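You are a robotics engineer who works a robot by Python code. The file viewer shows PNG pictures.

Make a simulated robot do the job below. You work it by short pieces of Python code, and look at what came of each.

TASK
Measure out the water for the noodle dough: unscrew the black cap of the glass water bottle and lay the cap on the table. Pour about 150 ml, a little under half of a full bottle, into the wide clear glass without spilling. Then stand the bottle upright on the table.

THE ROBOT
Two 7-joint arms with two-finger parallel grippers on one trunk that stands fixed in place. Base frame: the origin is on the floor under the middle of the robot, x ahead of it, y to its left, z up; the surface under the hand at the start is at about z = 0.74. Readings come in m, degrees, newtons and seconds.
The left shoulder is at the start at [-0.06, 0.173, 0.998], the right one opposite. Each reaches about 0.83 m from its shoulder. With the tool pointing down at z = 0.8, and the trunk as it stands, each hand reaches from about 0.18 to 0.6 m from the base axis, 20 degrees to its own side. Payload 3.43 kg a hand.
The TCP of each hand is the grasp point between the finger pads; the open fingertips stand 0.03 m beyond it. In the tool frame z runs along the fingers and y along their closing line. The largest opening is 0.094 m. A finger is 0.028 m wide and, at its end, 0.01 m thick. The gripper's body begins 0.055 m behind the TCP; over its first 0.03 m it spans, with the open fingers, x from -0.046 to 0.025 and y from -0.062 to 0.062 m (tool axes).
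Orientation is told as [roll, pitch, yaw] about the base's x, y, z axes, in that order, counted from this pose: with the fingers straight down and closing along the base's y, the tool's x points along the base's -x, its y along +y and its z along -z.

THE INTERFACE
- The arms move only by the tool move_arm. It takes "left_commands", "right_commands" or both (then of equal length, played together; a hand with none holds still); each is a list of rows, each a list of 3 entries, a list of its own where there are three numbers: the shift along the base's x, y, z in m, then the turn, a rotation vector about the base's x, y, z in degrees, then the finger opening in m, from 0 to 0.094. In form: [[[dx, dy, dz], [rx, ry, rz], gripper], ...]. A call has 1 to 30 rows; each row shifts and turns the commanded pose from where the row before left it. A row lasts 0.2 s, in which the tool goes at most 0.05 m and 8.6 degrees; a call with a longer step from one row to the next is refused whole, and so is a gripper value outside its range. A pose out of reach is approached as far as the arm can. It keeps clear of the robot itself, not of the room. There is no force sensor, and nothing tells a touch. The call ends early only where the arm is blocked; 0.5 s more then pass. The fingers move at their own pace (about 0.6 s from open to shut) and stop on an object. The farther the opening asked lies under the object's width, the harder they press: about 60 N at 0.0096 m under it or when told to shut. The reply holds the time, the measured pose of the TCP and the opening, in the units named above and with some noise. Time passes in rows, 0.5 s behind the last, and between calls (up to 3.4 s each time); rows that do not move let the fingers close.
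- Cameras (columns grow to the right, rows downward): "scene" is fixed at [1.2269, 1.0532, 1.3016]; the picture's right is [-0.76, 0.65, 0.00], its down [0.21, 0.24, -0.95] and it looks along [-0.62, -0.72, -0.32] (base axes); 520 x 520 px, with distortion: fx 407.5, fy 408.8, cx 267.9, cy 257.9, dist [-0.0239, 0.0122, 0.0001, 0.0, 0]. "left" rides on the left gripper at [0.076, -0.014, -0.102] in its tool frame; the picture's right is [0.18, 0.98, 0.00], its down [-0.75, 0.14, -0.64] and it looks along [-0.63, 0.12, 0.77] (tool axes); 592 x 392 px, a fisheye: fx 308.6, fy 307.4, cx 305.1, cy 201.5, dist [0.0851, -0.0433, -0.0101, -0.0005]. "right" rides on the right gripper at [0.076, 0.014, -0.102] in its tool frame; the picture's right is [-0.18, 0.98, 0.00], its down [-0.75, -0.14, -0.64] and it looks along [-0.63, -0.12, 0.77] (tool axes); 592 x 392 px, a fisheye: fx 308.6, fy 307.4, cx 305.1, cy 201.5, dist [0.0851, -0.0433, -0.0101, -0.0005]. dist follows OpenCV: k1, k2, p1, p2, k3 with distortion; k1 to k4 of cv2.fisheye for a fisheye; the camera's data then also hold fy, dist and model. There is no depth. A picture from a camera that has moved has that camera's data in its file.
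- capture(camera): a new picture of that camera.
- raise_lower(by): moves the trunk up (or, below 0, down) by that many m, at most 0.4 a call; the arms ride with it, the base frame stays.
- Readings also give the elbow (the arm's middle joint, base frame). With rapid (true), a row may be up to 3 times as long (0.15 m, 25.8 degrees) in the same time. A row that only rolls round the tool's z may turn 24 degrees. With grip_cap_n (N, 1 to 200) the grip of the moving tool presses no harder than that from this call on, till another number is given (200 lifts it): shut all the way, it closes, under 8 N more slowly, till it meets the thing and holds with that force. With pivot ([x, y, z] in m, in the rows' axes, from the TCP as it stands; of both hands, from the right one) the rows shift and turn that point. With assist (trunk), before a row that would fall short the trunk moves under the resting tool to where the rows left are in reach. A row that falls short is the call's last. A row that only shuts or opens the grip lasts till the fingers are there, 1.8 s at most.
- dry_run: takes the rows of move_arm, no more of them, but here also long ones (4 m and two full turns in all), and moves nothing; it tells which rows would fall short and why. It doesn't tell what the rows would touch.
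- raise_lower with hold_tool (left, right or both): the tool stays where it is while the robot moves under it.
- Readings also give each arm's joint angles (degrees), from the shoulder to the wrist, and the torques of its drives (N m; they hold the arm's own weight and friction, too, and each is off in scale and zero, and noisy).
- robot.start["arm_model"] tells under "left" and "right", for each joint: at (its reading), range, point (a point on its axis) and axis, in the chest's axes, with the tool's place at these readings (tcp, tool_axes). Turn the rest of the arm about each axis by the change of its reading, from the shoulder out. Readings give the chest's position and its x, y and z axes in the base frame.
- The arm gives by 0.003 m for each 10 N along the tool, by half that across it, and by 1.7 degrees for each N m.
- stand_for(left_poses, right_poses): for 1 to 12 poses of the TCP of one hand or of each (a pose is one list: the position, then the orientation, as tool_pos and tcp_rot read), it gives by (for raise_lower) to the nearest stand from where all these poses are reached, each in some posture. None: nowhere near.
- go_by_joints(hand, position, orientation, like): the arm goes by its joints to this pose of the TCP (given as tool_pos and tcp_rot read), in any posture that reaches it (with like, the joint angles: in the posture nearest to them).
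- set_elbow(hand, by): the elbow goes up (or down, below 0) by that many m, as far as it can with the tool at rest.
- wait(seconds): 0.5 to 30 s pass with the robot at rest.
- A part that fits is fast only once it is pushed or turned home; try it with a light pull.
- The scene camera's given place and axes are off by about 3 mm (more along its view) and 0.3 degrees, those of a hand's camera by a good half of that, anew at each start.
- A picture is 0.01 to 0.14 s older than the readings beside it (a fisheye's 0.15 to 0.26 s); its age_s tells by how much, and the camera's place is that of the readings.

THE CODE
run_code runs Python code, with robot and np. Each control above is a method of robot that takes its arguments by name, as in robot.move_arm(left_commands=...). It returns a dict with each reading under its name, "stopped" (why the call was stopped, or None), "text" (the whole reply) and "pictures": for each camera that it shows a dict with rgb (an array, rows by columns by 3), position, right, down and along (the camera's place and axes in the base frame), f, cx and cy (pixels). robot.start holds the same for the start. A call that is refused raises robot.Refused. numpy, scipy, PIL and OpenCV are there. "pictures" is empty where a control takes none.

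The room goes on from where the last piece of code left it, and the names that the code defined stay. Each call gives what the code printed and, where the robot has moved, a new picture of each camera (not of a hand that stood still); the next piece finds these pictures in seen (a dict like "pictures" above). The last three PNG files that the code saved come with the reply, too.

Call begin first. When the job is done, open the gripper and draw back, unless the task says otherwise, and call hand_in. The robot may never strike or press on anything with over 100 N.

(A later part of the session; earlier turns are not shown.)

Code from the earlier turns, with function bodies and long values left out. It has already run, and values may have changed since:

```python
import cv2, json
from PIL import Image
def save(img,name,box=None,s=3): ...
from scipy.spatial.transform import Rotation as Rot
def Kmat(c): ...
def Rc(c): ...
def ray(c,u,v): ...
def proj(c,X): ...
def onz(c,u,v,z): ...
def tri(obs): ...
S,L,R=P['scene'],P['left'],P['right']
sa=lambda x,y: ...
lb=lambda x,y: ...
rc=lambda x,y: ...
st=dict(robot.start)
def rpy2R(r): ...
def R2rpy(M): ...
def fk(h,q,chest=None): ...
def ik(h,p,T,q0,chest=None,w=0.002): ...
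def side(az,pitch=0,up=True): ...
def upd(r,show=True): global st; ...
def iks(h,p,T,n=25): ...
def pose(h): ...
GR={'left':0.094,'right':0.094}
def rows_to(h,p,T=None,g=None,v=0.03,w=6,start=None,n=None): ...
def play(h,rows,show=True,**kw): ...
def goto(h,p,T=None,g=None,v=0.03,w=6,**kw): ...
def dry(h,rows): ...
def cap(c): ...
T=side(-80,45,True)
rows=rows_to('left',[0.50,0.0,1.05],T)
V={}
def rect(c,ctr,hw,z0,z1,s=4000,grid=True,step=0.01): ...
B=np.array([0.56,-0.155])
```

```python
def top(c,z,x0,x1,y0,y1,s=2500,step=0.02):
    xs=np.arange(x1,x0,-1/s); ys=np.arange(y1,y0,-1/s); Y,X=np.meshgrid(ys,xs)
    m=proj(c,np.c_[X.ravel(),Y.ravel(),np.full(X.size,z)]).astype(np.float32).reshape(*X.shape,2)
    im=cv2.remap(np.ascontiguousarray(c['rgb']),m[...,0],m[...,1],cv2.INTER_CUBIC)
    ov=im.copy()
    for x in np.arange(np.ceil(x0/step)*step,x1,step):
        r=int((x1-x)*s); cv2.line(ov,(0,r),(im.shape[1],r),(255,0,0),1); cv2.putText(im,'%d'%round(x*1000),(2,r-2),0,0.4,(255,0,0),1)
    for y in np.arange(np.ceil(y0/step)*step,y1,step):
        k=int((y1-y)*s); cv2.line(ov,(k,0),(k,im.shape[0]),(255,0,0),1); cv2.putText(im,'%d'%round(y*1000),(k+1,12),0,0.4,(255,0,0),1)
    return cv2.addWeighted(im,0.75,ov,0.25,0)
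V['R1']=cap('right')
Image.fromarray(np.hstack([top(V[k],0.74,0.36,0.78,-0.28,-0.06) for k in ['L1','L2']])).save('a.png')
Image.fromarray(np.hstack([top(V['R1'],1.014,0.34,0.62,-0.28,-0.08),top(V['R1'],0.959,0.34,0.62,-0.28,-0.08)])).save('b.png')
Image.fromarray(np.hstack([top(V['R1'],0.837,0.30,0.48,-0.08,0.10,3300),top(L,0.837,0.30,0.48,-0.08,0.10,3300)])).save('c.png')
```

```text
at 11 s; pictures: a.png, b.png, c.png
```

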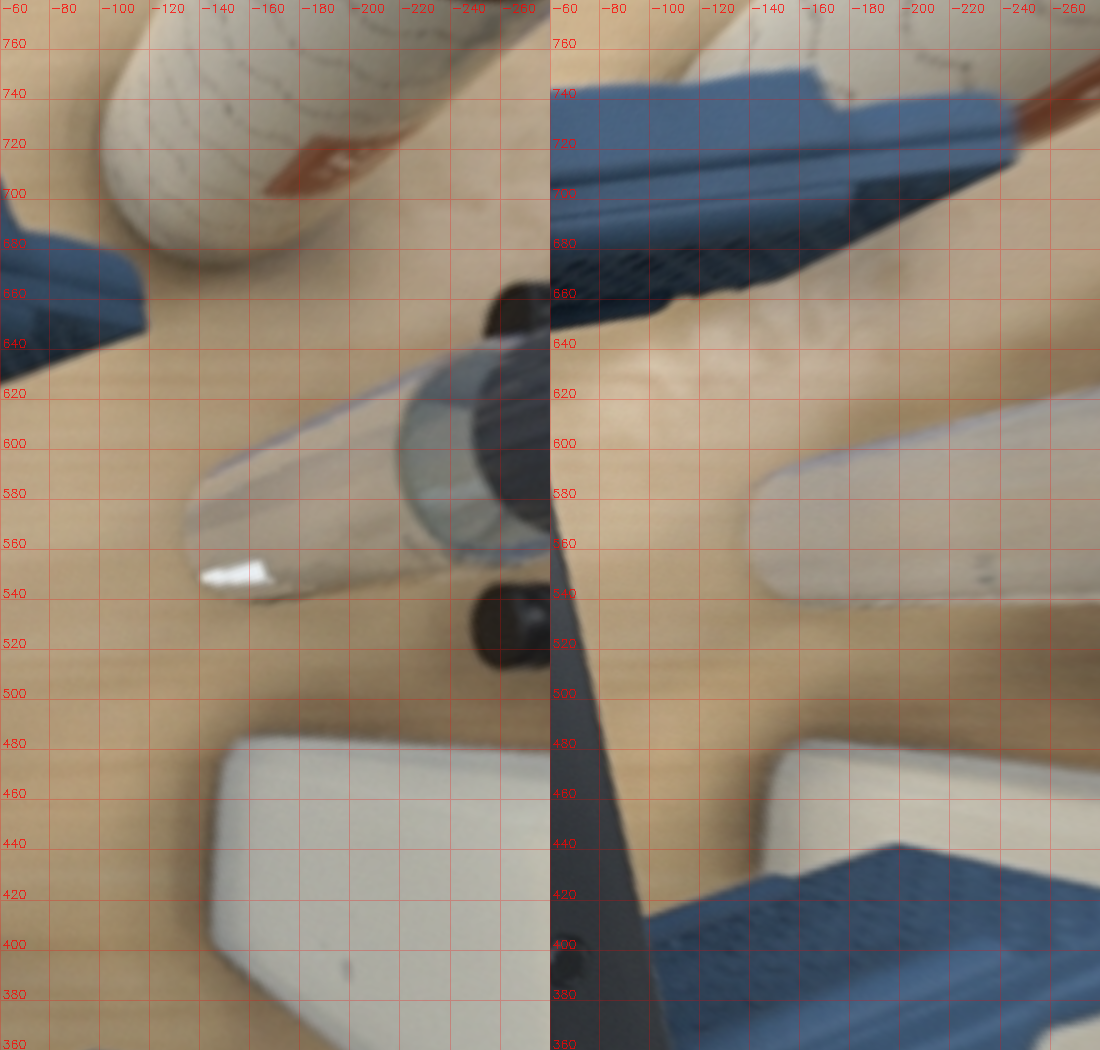

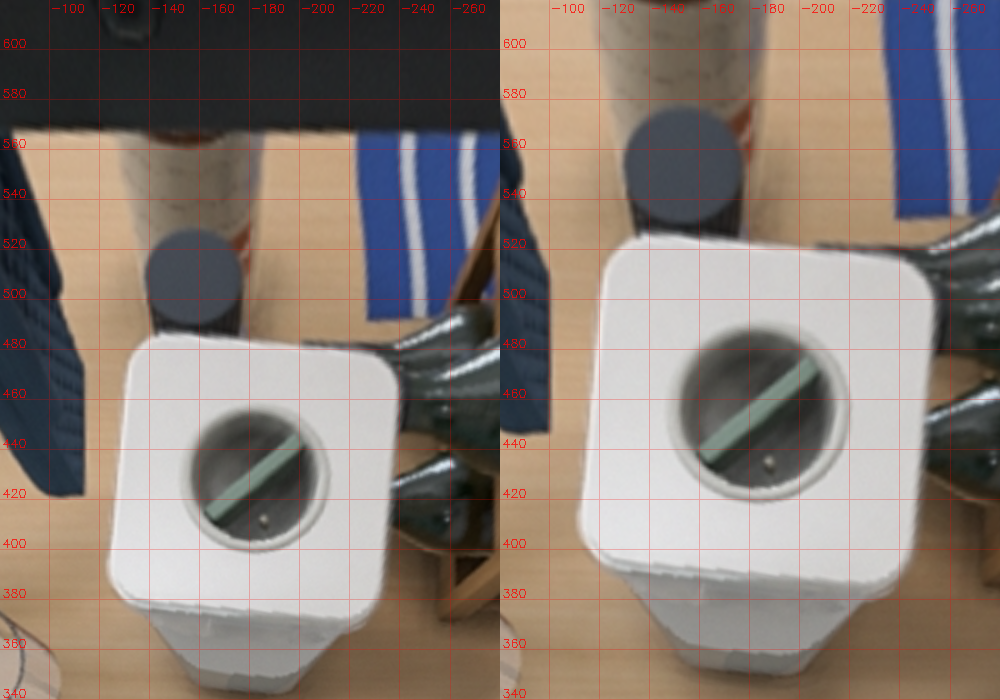

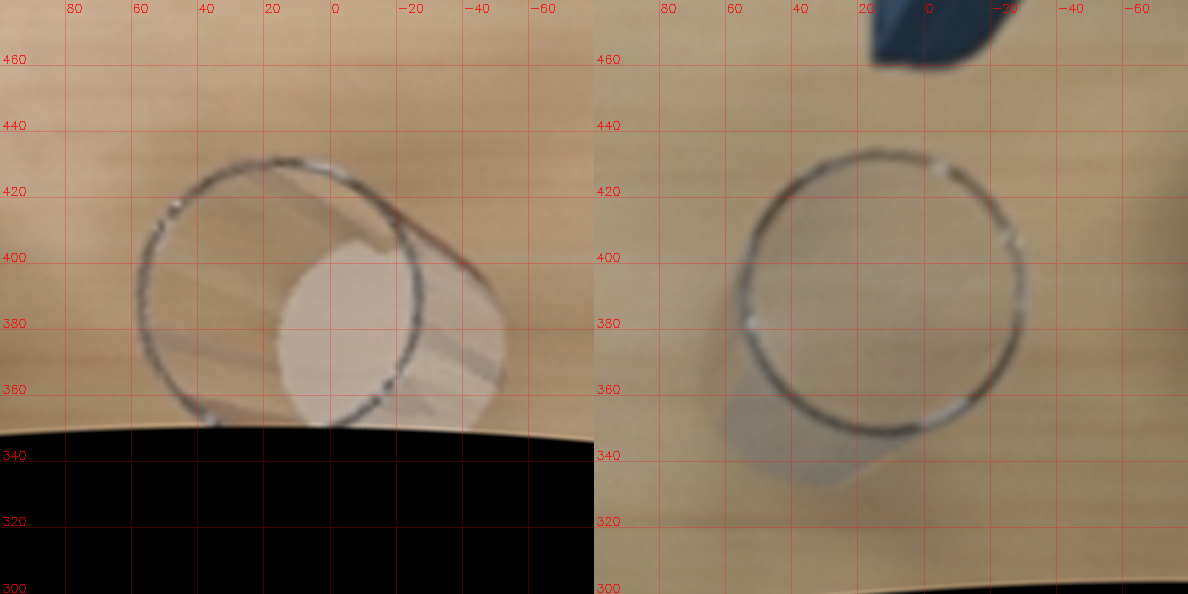

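```python
B=np.array([0.564,-0.158]); Tg=side(-78,5,True); pg=np.array([*B,0.84])
dry('left',rows_to('left',pg,Tg))
r=goto('left',pg-0.10*Tg[:,2],Tg,g=0.086)
robot.wait(seconds=0.5)
def capst(h):
    r=robot.capture(camera=h); upd(r,False); return r['pictures'][h]
V['L4']=c=capst('left')
def mark(c,pts,s=3,box=None,col=(255,0,0)):
    im=c['rgb']; x0=y0=0
    if box: im=im[box[1]:box[3],box[0]:box[2]]; x0,y0=box[:2]
    im=cv2.resize(np.ascontiguousarray(im),None,fx=s,fy=s,interpolation=cv2.INTER_CUBIC)
    for u,v in proj(c,np.array(pts)): cv2.circle(im,(int(round((u-x0+.5)*s-.5)),int(round((v-y0+.5)*s-.5))),1,col,-1)
    return im
def circ(x,y,z,r,n=48):
    a=np.linspace(0,2*np.pi,n,endpoint=False); return np.c_[x+r*np.cos(a),y+r*np.sin(a),np.full(n,z)]
p,T=pose('left'); w=st['left_grip_width']/2
print(w,T.T@(c['position']-p))
pts=[p+T@np.array([x,s*w,z]) for s in(-1,1) for x in(-0.014,0,0.014) for z in np.arange(-0.03,0.031,0.005)]
pts=np.vstack([pts,circ(*B,0.745,0.029),circ(*B,0.904,0.029),circ(*B,0.83,0.029)])
Image.fromarray(mark(c,pts,3,(120,0,500,280))).save('a.png')
Image.fromarray(rect(c,B,0.05,0.71,0.95)).save('b.png')
```

```text
every row is in reach
t 12.7 left [0.5418, -0.0648, 0.8495] [2.6, 85.1, 104.3] 0.0863 [12.7, 75.9, 21.8, 64.5, 61.7, 53.7, 41.0] elbow [0.2887, 0.2441, 1.0475]
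0.04315 [ 0.076  -0.0158 -0.1013]
at 13 s; pictures: scene, left, a.png, b.png
```

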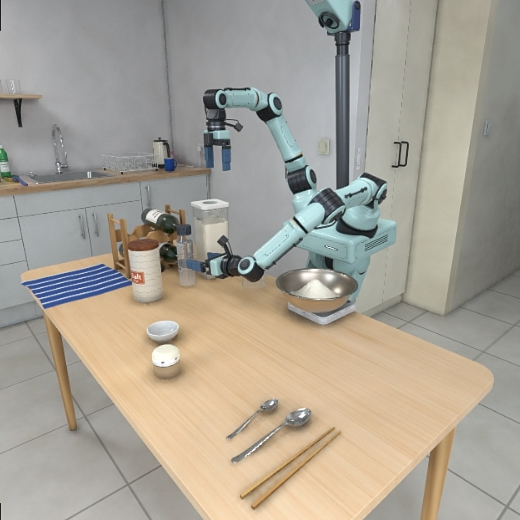

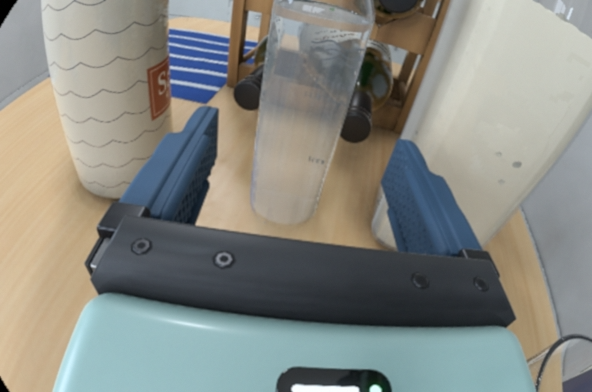

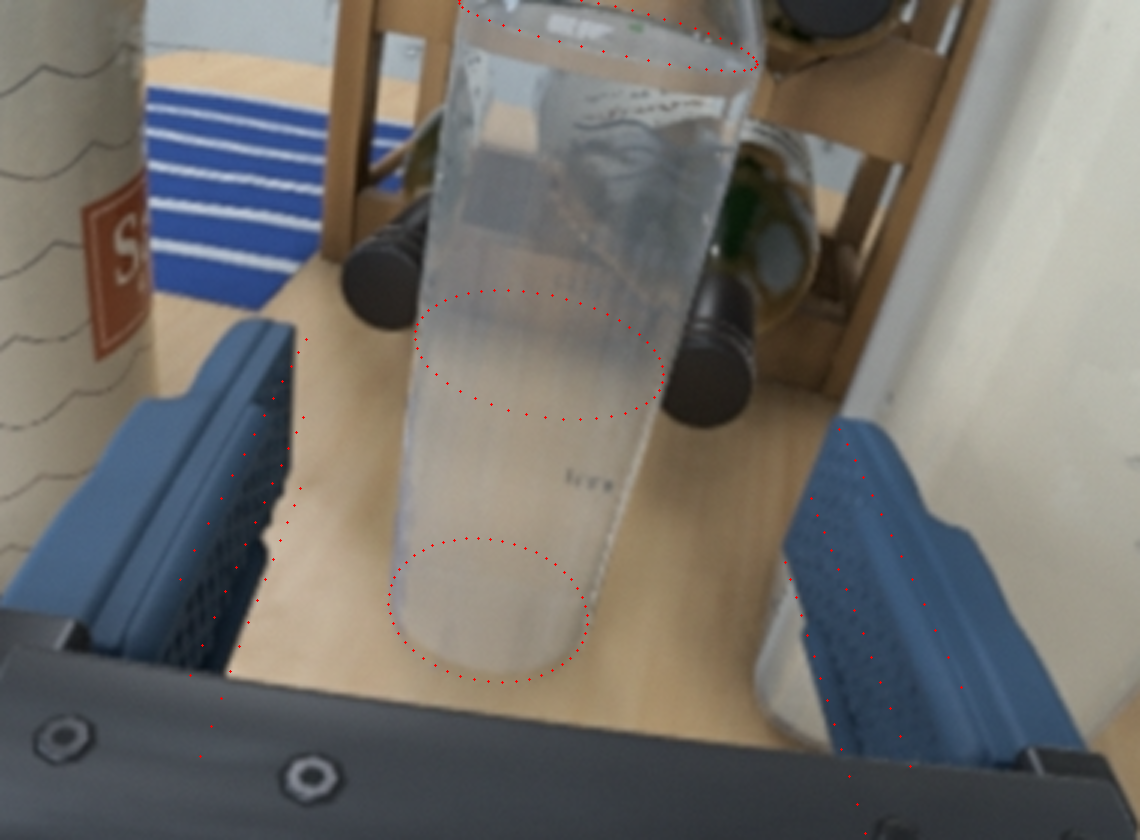

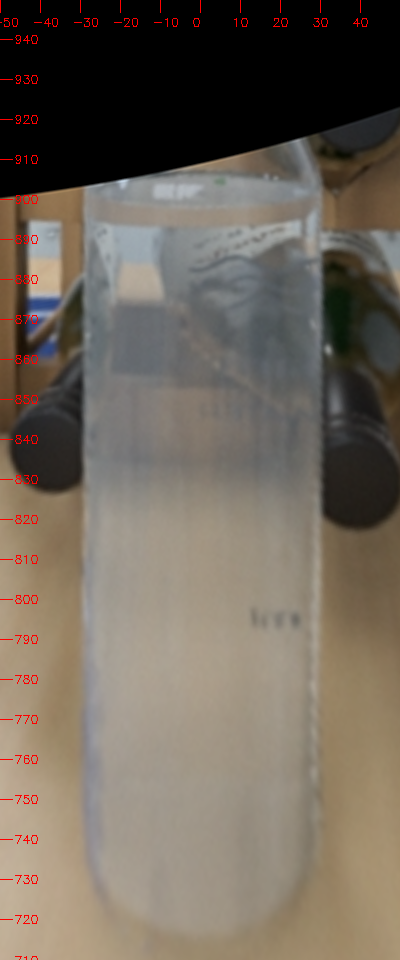

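```python
B=np.array([0.562,-0.155]); pg=np.array([*B,0.84])
r=goto('left',pg,Tg,g=0.086,v=0.015)
upd(robot.wait(seconds=0.5))
V['L5']=c=capst('left')
p,T=pose('left'); w=st['left_grip_width']/2
pts=[p+T@np.array([x,s*w,z]) for s in(-1,1) for x in(-0.014,0,0.014) for z in np.arange(-0.03,0.031,0.005)]
pts=np.vstack([pts,circ(*B,0.904,0.029),circ(*B,0.84,0.029)])
Image.fromarray(mark(c,pts,3,(120,0,500,280))).save('a.png')
```

```text
t 15.4 left [0.5612, -0.1518, 0.8383] [-0.9, 84.9, 101.1] 0.0863 [1.9, 86.4, 22.1, 47.8, 61.7, 50.3, 47.0] elbow [0.2936, 0.1695, 1.012]
t 15.9 stopped None
left [0.5613, -0.1518, 0.8385] [-1.2, 84.8, 100.7] 0.0863 [1.9, 86.4, 22.1, 47.9, 61.8, 50.2, 46.9]
right [0.3858, -0.1898, 1.1592] [0.0, 0.0, 0.2] 0.0936 [-23.3, 12.0, -10.3, 80.3, -18.5, 87.7, 13.1]
at 16 s; pictures: scene, left, a.png
```

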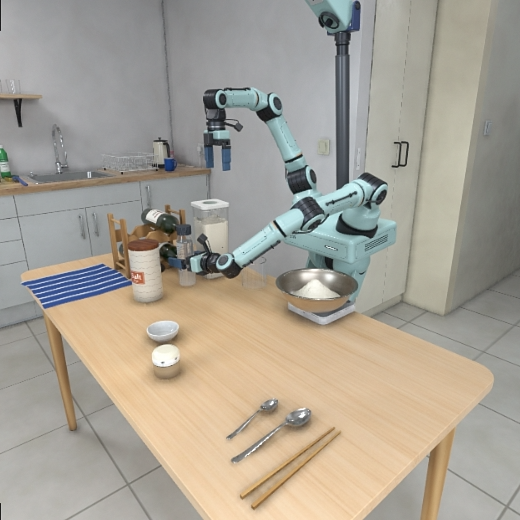

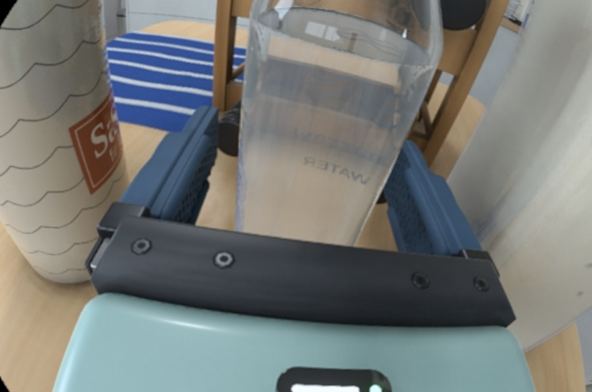

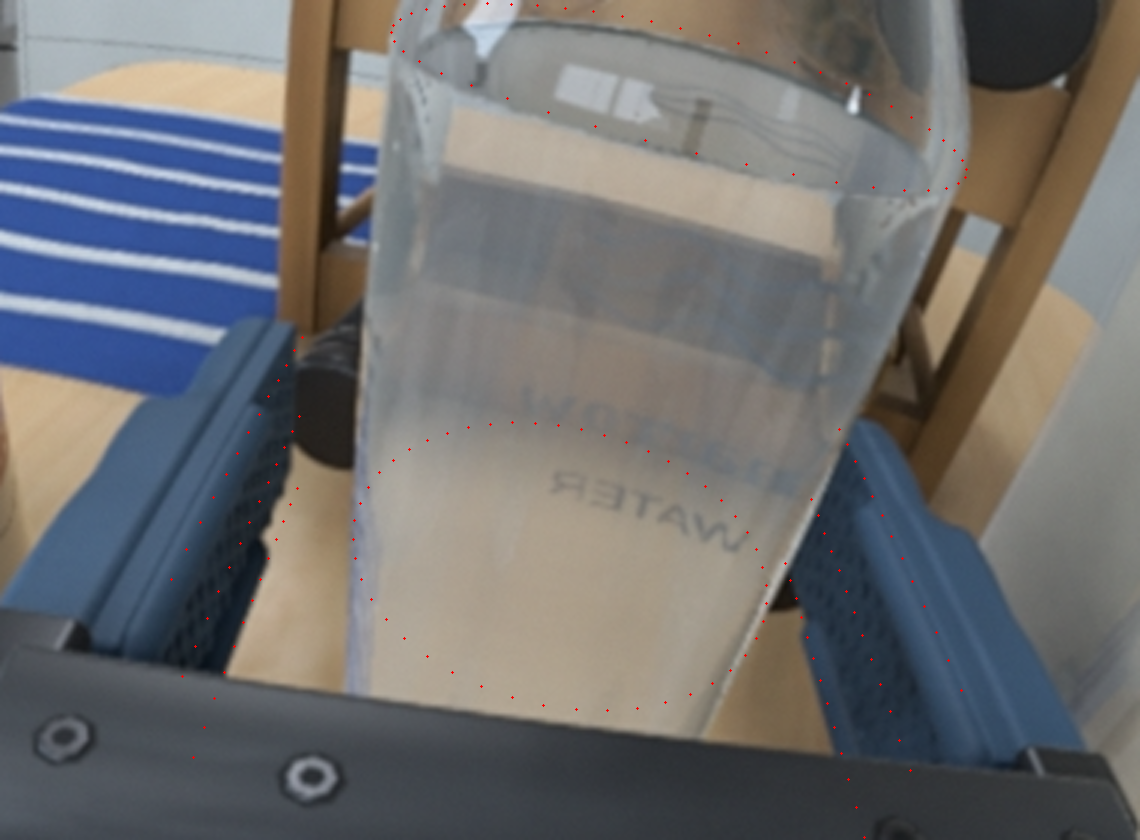

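```python
Z3=[0,0,0]
rows=[[(Tg[:,2]*0.0015).tolist(),Z3,0.086]]*2+[[Z3,Z3,g] for g in [0.078,0.072,0.066,0.062,0.058,0.054,0.05,0.0]]+[[Z3,Z3,0.0]]*2
r=play('left',rows)
V['L6']=capst('left'); pgrasp,Tgrasp=pose('left'); tq0=st['left_joint torques']
r=play('left',rows_to('left',pgrasp+[0,0,0.03],None,v=0.01))
V['L7']=capst('left')
print(tq0,st['left_joint torques'])
Image.fromarray(np.vstack([V['L6']['rgb'],V['L7']['rgb']])).save('a.png')
```

```text
t 19.4 left [0.5627, -0.1555, 0.838] [-2.9, 84.9, 99.5] 0.0603 [1.6, 86.9, 22.3, 47.3, 62.0, 49.8, 46.8] elbow [0.2953, 0.1626, 1.0083]
t 21.0 left [0.5647, -0.1557, 0.8688] [-1.7, 85.0, 100.8] 0.0603 [1.5, 82.3, 23.0, 51.9, 62.5, 48.1, 47.5] elbow [0.2957, 0.1716, 1.0376]
[-7.12, -17.0, 4.81, -3.48, 0.77, 0.64, 0.02] [-8.54, -19.92, 7.38, -4.23, 1.24, 1.56, 0.01]
at 21 s; pictures: scene, left, a.png
```

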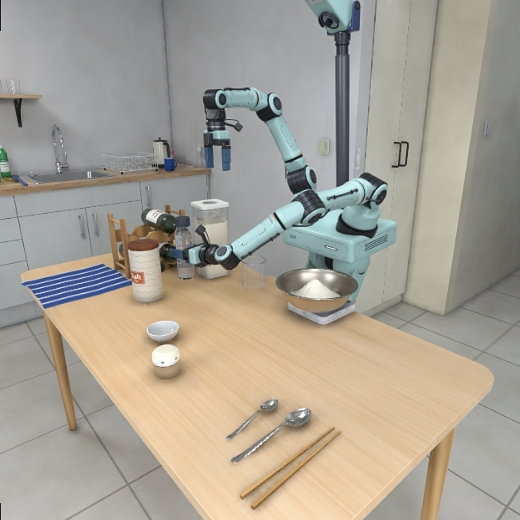

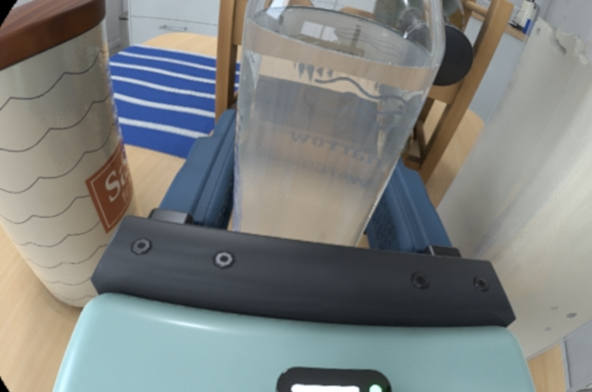

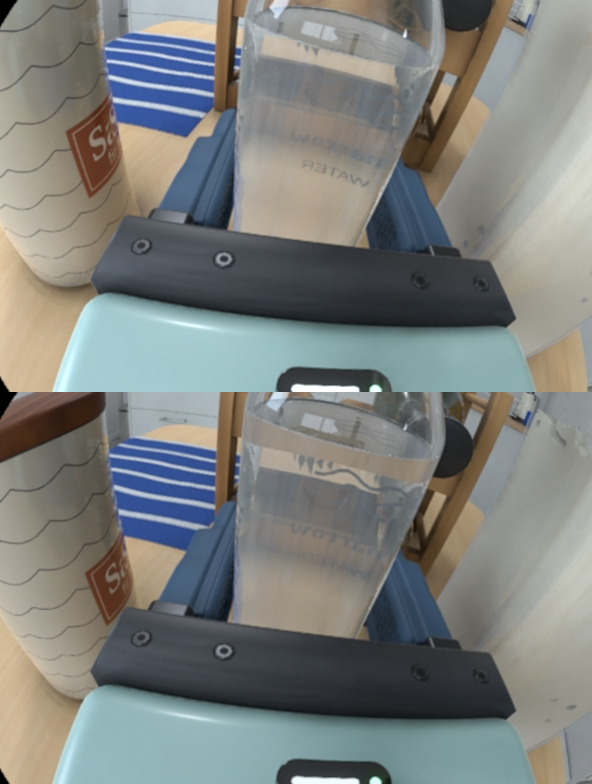

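```python
zb_tool=Tgrasp.T@np.array([0,0,1.])   # bottle axis in left tool frame
print(zb_tool,pgrasp)
r=goto('left',[0.545,-0.06,0.90],None,v=0.02)
r=goto('left',[0.495,-0.01,0.915],None,v=0.02)
r=goto('right',[0.47,-0.03,1.13],rpy2R([0,0,0]),v=0.03)
upd(robot.wait(seconds=0.5))
V['R2']=c=capst('right')
pl,Tl=pose('left'); ax=Tl@zb_tool; ct=pl+ax*(0.958-pgrasp[2]); print(ct,ax)
Image.fromarray(mark(c,circ(*ct,0.0245),2)).save('a.png')
```

```text
[ 0.996  -0.0045 -0.0888] [ 0.5627 -0.1555  0.838 ]
t 23.0 left [0.5444, -0.0599, 0.8998] [-1.6, 85.0, 100.9] 0.0603 [12.9, 68.8, 23.8, 70.5, 62.3, 50.9, 42.9] elbow [0.282, 0.2559, 1.0863]
t 24.5 left [0.495, -0.0088, 0.9135] [-1.5, 85.0, 100.7] 0.0603 [21.9, 59.1, 25.5, 87.8, 64.0, 51.2, 35.4] elbow [0.2579, 0.3101, 1.1253]
t 26.8 right [0.4677, -0.0295, 1.1308] [-0.1, 0.0, 0.2] 0.0936 [-30.7, 39.9, -6.4, 50.7, -16.2, 93.7, 24.2] elbow [0.1952, -0.1432, 1.2834]
t 27.3 stopped None
left [0.4953, -0.0091, 0.9134] [-1.4, 85.0, 100.7] 0.0603 [21.8, 59.1, 25.5, 87.7, 64.0, 51.2, 35.5]
right [0.4675, -0.0297, 1.1307] [0.0, 0.0, 0.2] 0.0936 [-30.7, 39.8, -6.4, 50.8, -16.2, 93.6, 24.2]
[ 0.4955 -0.0088  1.0334] [0.002  0.0021 1.    ]
at 27 s; pictures: scene, right, left, a.png
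```

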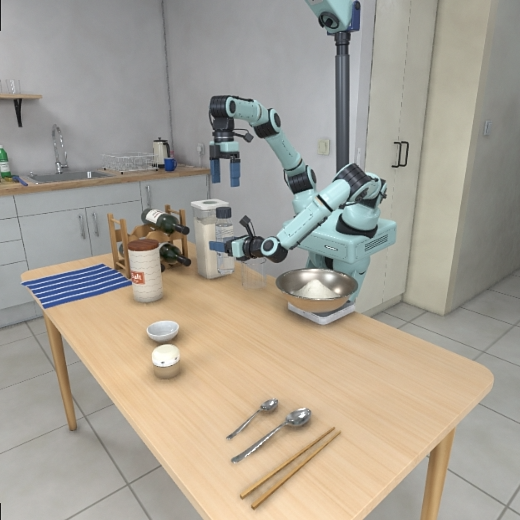

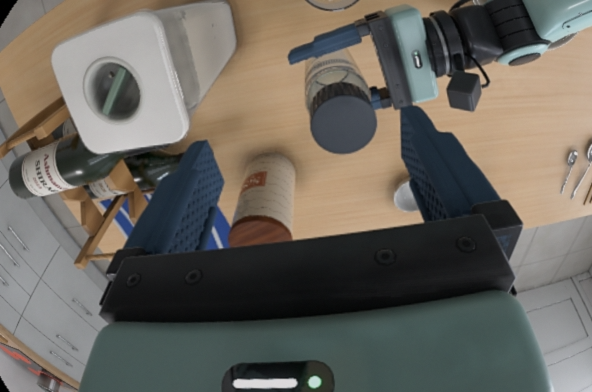

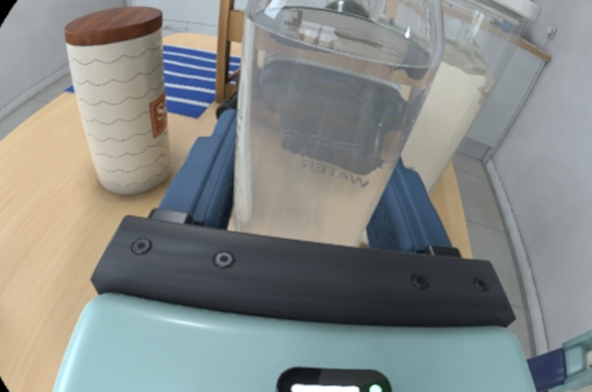

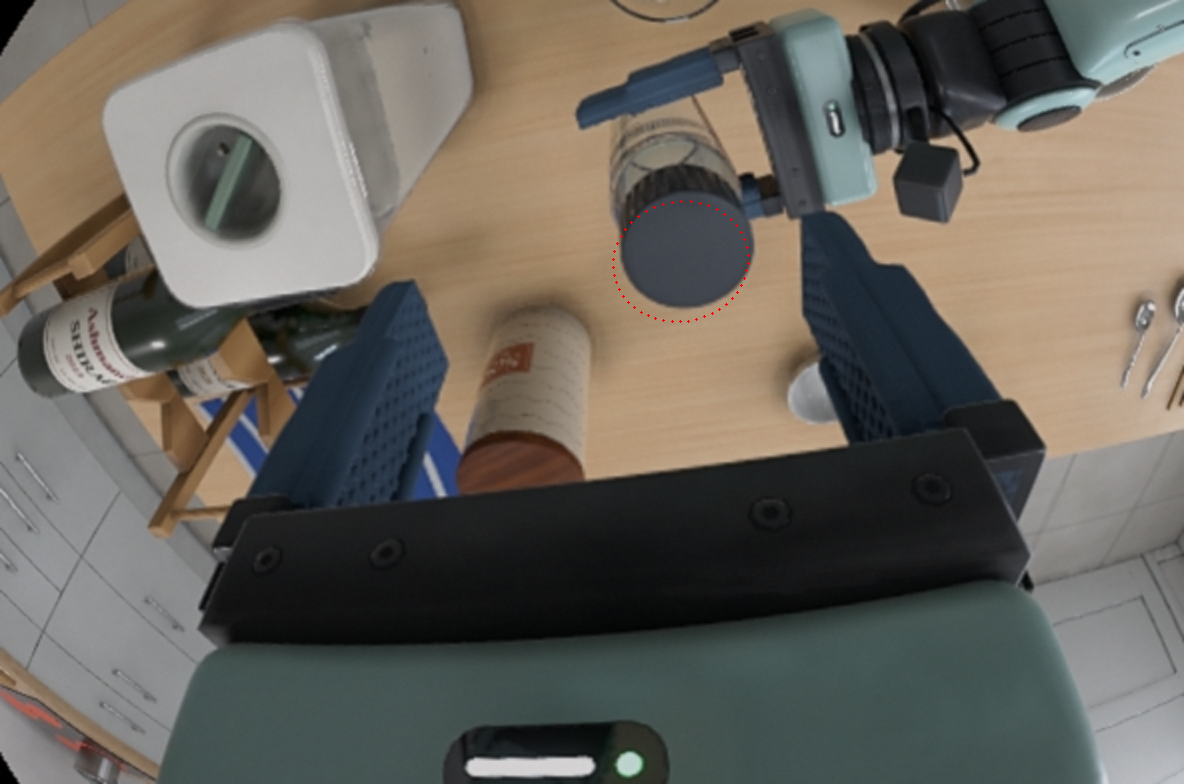

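```python
def roll_rows(deg,g,dz=0,step=20):
    n=int(np.ceil(abs(deg)/step)); return [[[0,0,dz/n],[0,0,deg/n],g]]*n
r=goto('right',[0.493,-0.008,1.085],rpy2R([0,0,0]),v=0.02)
CV=[]
def snap():
    robot.wait(seconds=0.5); c=capst('right'); CV.append((c,pose('right'))); print(st['right_tool_pos'],st['right_tcp_rot'],st['right_joint angles'])
snap()
for d in [90,-170,-50]:
    play('right',roll_rows(d,0.094),show=False); snap()
Image.fromarray(np.hstack([top(c,1.0334,0.45,0.54,-0.05,0.035,3500,0.01) for c,_ in CV])).save('a.png')
```

```text
t 28.5 right [0.494, -0.0091, 1.0857] [0.1, 0.1, -0.4] 0.0936 [-29.2, 47.3, -6.3, 46.4, -15.6, 90.4, 24.7] elbow [0.2214, -0.1245, 1.255]
[0.494, -0.0091, 1.0857] [0.1, 0.1, -0.4] [-29.2, 47.3, -6.3, 46.4, -15.6, 90.4, 24.7]
[0.4942, -0.0092, 1.0853] [0.3, 0.0, 89.7] [-23.1, 47.5, 8.6, 46.2, -26.2, 92.2, -60.9]
[0.4945, -0.0093, 1.0834] [0.0, 0.2, -80.3] [-34.7, 48.7, -20.9, 45.8, -4.8, 89.7, 99.8]
[0.4949, -0.0095, 1.0831] [-0.2, 0.2, -130.5] [-38.0, 49.8, -30.0, 45.9, 2.1, 89.4, 147.1]
at 35 s; pictures: scene, right, a.png
```

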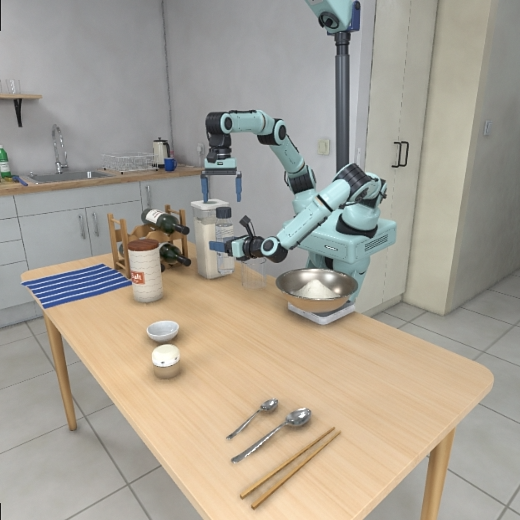

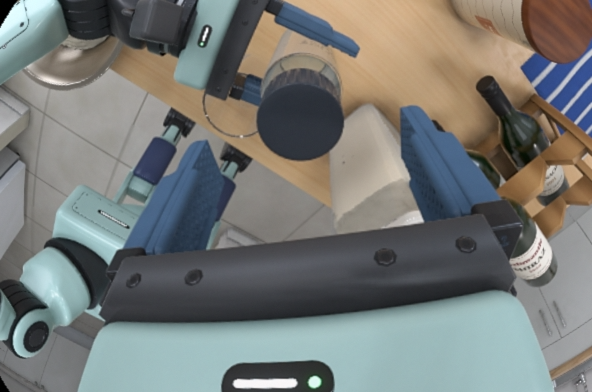

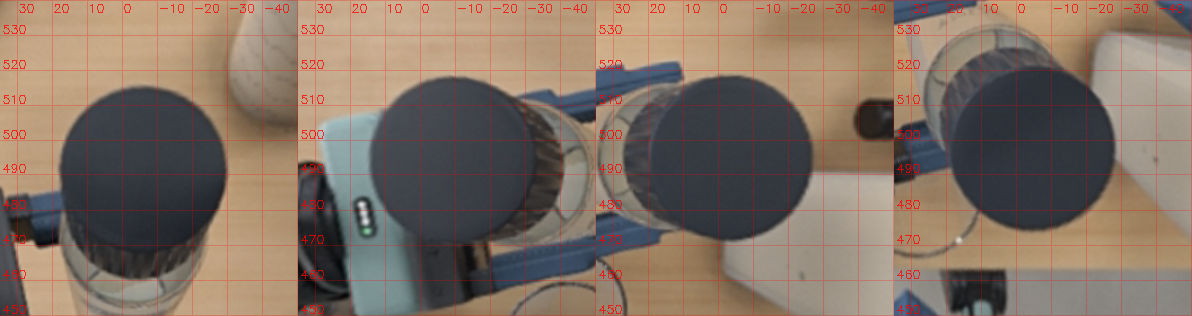

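```python
C=np.array([0.4947,-0.0062])
r=goto('right',[*C,1.05],rpy2R([0,0,-140]),g=0.075,v=0.01)
r=goto('right',[*C,1.032],rpy2R([0,0,-140]),g=0.075,v=0.01)
V['R3']=capst('right')
print(st['left_tool_pos'],st['left_tcp_rot'],st['right_joint torques'])
r=play('right',[[Z3,Z3,g] for g in [0.066,0.06,0.055,0.05,0.046,0.042,0.0,0.0,0.0]])
print(st['left_tool_pos'],st['left_tcp_rot'],st['right_joint torques'])
V['R4']=capst('right'); V['L8']=capst('left')
Image.fromarray(np.vstack([V['R3']['rgb'],V['R4']['rgb']])).save('a.png')
save(cap('scene')['rgb'],'b.png',(170,140,300,290),6)
```

```text
t 37.0 right [0.4936, -0.0053, 1.0513] [0.0, -0.1, -139.8] 0.0749 [-39.6, 49.9, -31.9, 53.1, 3.1, 82.8, 156.1] elbow [0.2071, -0.0912, 1.2594]
t 38.1 right [0.4967, -0.0057, 1.0314] [0.0, -0.1, -139.8] 0.0749 [-39.3, 50.6, -31.8, 55.5, 3.3, 79.8, 155.9] elbow [0.21, -0.0904, 1.2573]
[0.4952, -0.0091, 0.9134] [-1.4, 85.0, 100.7] [-7.99, -20.93, -0.44, -6.27, 0.07, -0.09, -0.01]
t 40.4 right [0.4972, -0.0058, 1.0311] [-0.1, -0.2, -139.8] 0.0484 [-39.0, 50.9, -31.7, 54.9, 3.4, 80.3, 155.8] elbow [0.2103, -0.0889, 1.2531]
[0.4951, -0.0091, 0.9131] [0.3, 84.7, 102.5] [-7.52, -21.93, -1.38, -6.45, -0.3, -0.27, 0.01]
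at 40 s; pictures: scene, right, a.png, b.png
```

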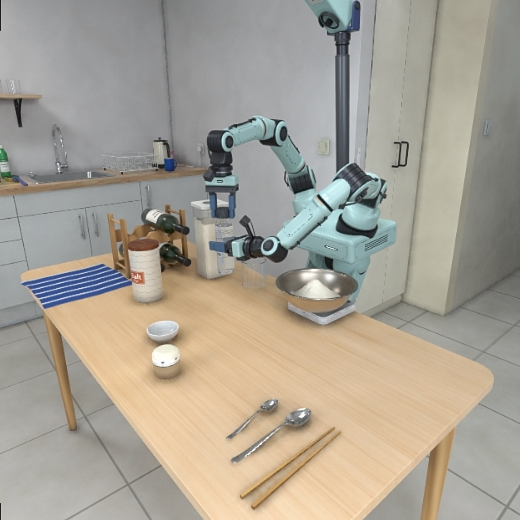

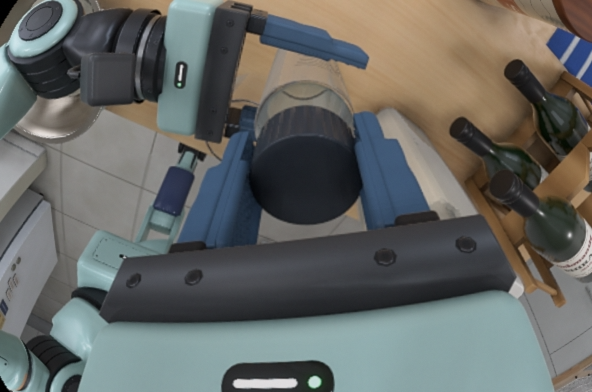

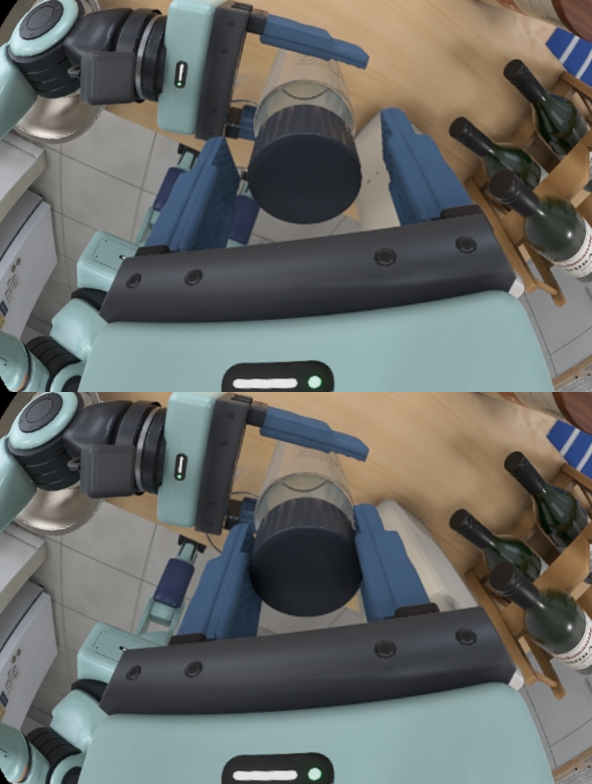

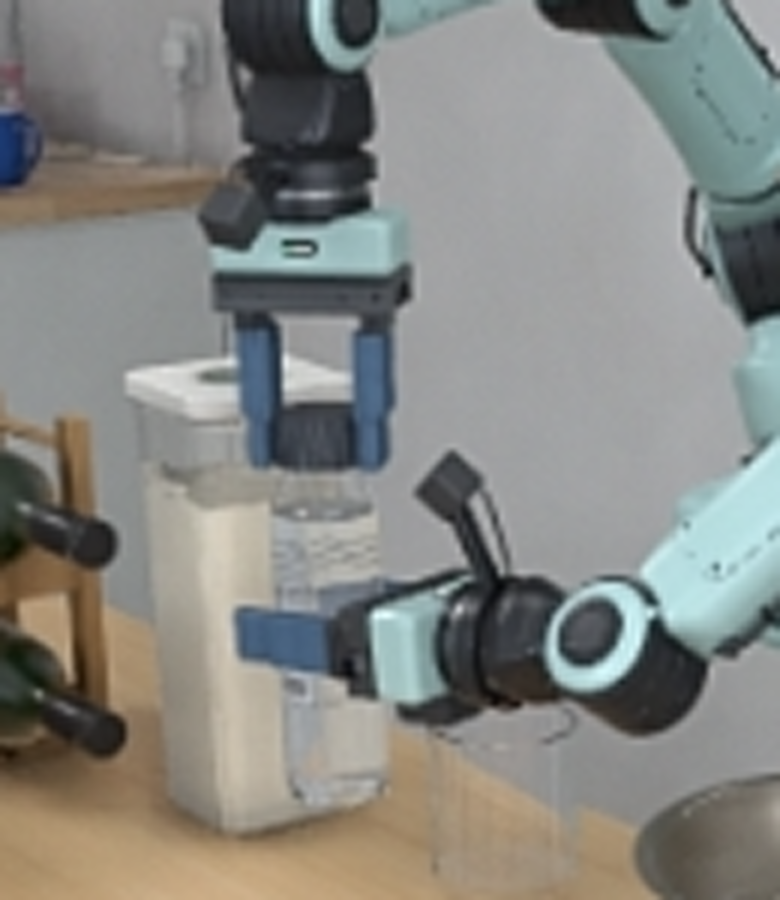

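```python
def rep(): print('R',st['right_tool_pos'],st['right_tcp_rot'],st['right_grip_width'],'q7',st['right_joint angles'][6],st['right_joint torques'],'| L',st['left_tool_pos'],st['left_tcp_rot'],st['left_grip_width'])
play('right',[[[-0.001,0,0],Z3,0.0]],show=False)
for d in [6,9,15,30]:
    play('right',roll_rows(d,0.0,dz=0.003*d/360,step=5),show=False); rep()
V['L9']=capst('left')
Image.fromarray(np.vstack([V['L8']['rgb'],V['L9']['rgb']])).save('a.png')
```

```text
R [0.4969, -0.0057, 1.0312] [0.3, 0.0, -136.4] 0.0484 q7 152.7 [-10.99, -21.15, 0.76, -6.55, -0.24, 0.44, -1.19] | L [0.4955, -0.0086, 0.9133] [-1.8, 84.8, 102.4] 0.0605
R [0.496, -0.0055, 1.0316] [0.3, 0.2, -126.9] 0.0484 q7 143.9 [-8.67, -21.79, 0.83, -6.4, -0.42, 0.45, -0.97] | L [0.4953, -0.0086, 0.9121] [-2.6, 84.9, 100.9] 0.0604
R [0.4971, -0.0065, 1.0324] [0.0, 0.1, -110.4] 0.0484 q7 128.6 [-6.08, -20.8, -0.73, -6.29, -0.78, 0.23, -0.13] | L [0.4952, -0.0092, 0.9124] [2.0, 84.9, 104.1] 0.0604
R [0.4968, -0.0063, 1.0323] [0.1, 0.2, -80.0] 0.0484 q7 100.7 [-4.73, -19.95, -0.89, -5.99, -1.17, 0.03, -0.09] | L [0.4955, -0.0092, 0.912] [4.3, 84.9, 106.5] 0.0604
at 45 s; pictures: scene, right, left, a.png
```

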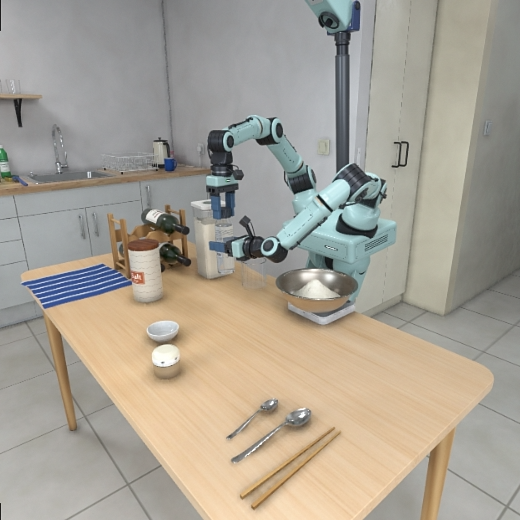

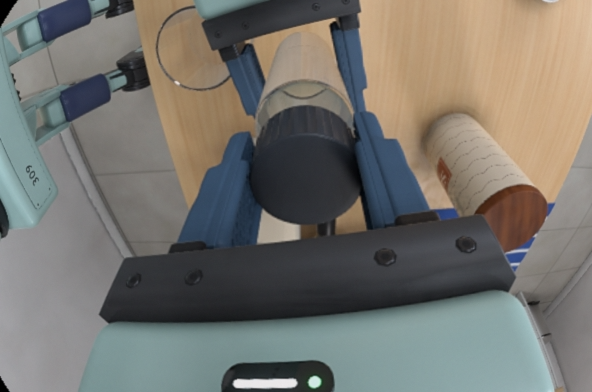

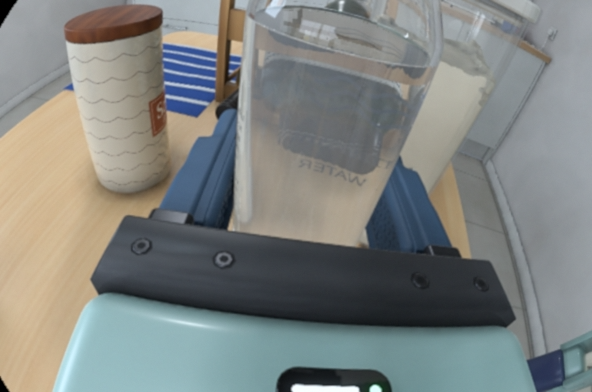

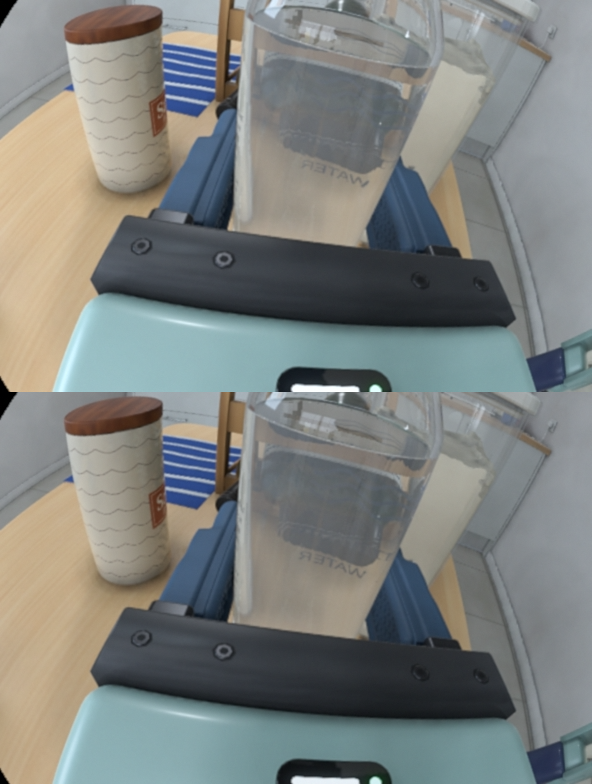

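```python
for d in [60,60,60,60,40]:
    play('right',roll_rows(d,0.0,dz=0.005*d/360,step=12),show=False); rep(); print('   ',st['left_joint torques'])
save(cap('scene')['rgb'],'b.png',(170,140,300,290),6)
```

```text
R [0.4941, -0.0074, 1.0331] [0.8, 0.3, -20.2] 0.0484 q7 45.1 [-6.11, -22.72, 0.68, -6.26, -1.12, -0.31, -0.07] | L [0.4946, -0.009, 0.914] [4.3, 85.2, 106.5] 0.0604
    [-6.8, -17.1, 8.13, -2.6, 0.69, 2.11, -0.16]
R [0.4939, -0.0075, 1.0332] [0.9, 0.3, 40.0] 0.0486 q7 -11.3 [-8.17, -21.41, 2.94, -6.36, -0.36, -0.49, -0.07] | L [0.4955, -0.0082, 0.9123] [2.0, 85.4, 104.5] 0.0604
    [-8.35, -16.96, 8.78, -2.03, 0.7, 2.19, -0.04]
R [0.4948, -0.0076, 1.0341] [0.9, 0.0, 99.7] 0.0486 q7 -67.7 [-9.08, -21.31, 4.88, -5.77, 0.17, -0.6, -0.09] | L [0.4958, -0.0079, 0.9116] [-1.3, 85.5, 100.9] 0.0604
    [-8.84, -16.57, 9.53, -2.25, 0.91, 2.13, 0.12]
R [0.4957, -0.0077, 1.0352] [0.4, 0.1, 160.0] 0.0486 q7 -124.4 [-9.75, -23.78, 6.46, -4.77, 0.7, 0.1, -0.06] | L [0.4948, -0.0088, 0.9144] [-5.7, 85.2, 96.5] 0.0604
    [-7.25, -16.58, 8.2, -2.98, 1.29, 1.38, 0.33]
R [0.4959, -0.0068, 1.0364] [0.3, 0.1, -160.0] 0.0486 q7 -161.6 [-8.89, -22.44, 6.51, -3.99, 0.81, 0.55, -0.06] | L [0.4948, -0.0093, 0.9133] [-2.9, 85.0, 99.2] 0.0604
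    [-6.83, -16.9, 8.28, -3.77, 1.45, 1.52, 0.21]
at 53 s; pictures: scene, right, left, b.png
```

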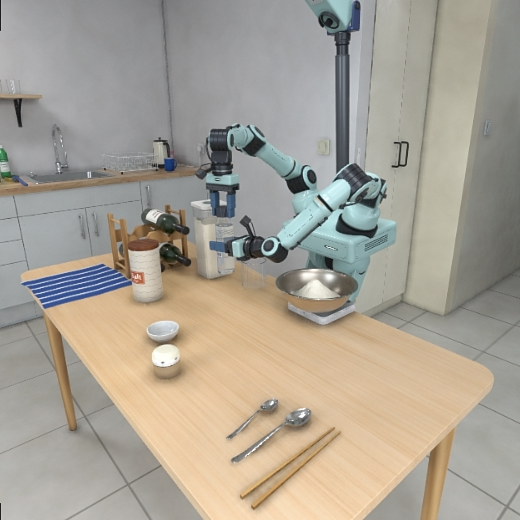

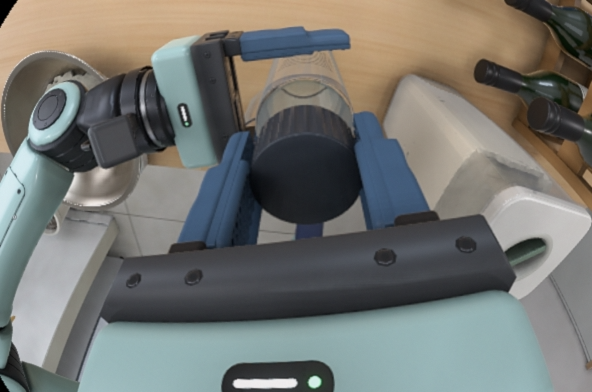

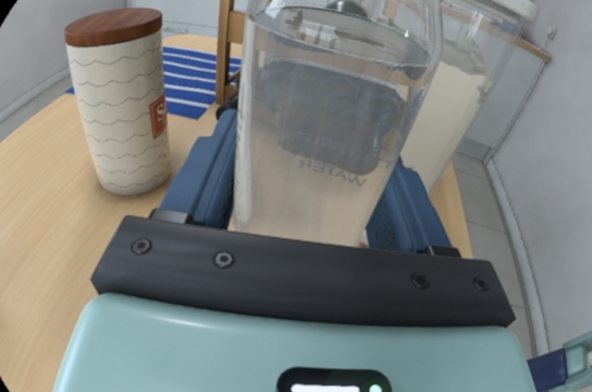

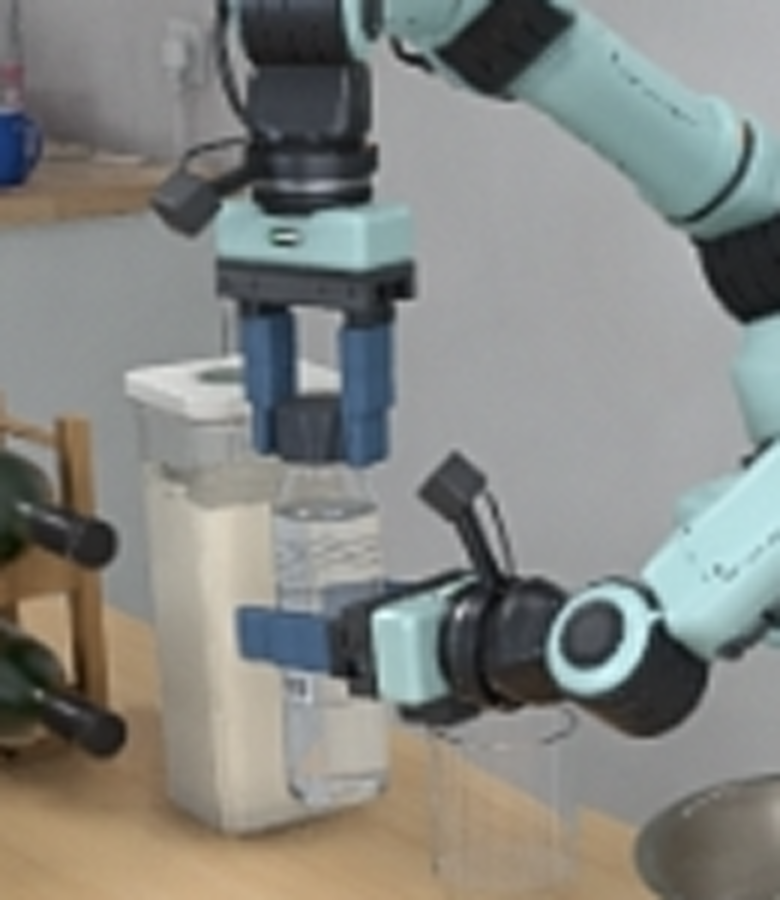

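```python
for i in range(2):
    play('right',[[[0,0,0.002],Z3,0.0]],show=False); rep(); print('   ',st['left_joint torques'])
```

```text
R [0.4955, -0.0071, 1.0366] [0.2, 0.0, -159.9] 0.0486 q7 -161.9 [-9.6, -24.33, 6.12, -4.51, 0.61, 0.54, -0.09] | L [0.4938, -0.0101, 0.9139] [-1.9, 85.0, 100.3] 0.0604
    [-6.33, -16.56, 7.49, -3.71, 1.28, 1.32, 0.15]
R [0.4968, -0.0075, 1.0382] [0.5, -0.2, -160.0] 0.0486 q7 -161.9 [-11.01, -26.13, 6.94, -5.34, 0.7, 0.48, -0.02] | L [0.4949, -0.0088, 0.9151] [-1.5, 85.1, 100.7] 0.0604
    [-5.93, -15.3, 6.33, -3.15, 0.87, 0.79, 0.15]
at 54 s; pictures: scene
```

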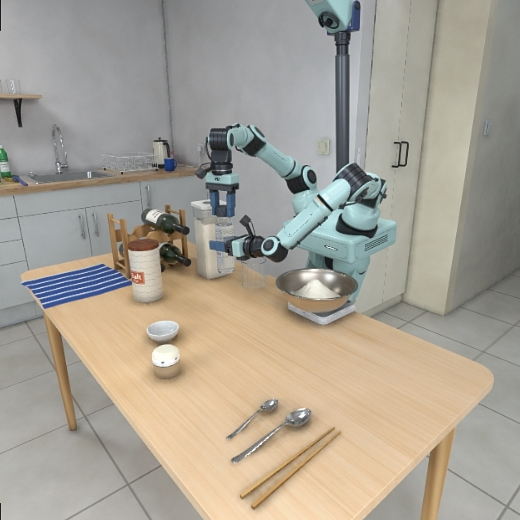

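```python
play('right',[[[0,0,-0.002],Z3,0.0]]*2,show=False); rep()
play('right',[[Z3,Z3,0.075]]*3,show=False); rep()
play('right',roll_rows(-340,0.075,step=20),show=False); rep()
V['R5']=c=capst('right')
Image.fromarray(mark(c,circ(*C,1.036,0.0243),3,(200,60,420,260))).save('a.png')
```

```text
R [0.4953, -0.0065, 1.0369] [0.3, 0.0, -160.0] 0.0486 q7 -161.7 [-8.9, -24.59, 6.46, -4.11, 0.86, 0.41, 0.03] | L [0.4935, -0.0095, 0.9142] [-2.4, 85.0, 99.7] 0.0604
R [0.4944, -0.0069, 1.0359] [0.3, 0.0, -160.0] 0.0754 q7 -161.6 [-8.78, -22.68, 5.36, -4.52, 0.05, 0.03, 0.05] | L [0.4951, -0.009, 0.9136] [1.6, 85.1, 103.9] 0.0604
R [0.4958, -0.0068, 1.0359] [0.0, -0.1, -140.3] 0.0754 q7 156.1 [-8.72, -20.48, -0.89, -6.04, 0.18, -0.09, 0.04] | L [0.4951, -0.0091, 0.9137] [1.5, 85.1, 103.7] 0.0604
at 59 s; pictures: scene, right, left, a.png
```

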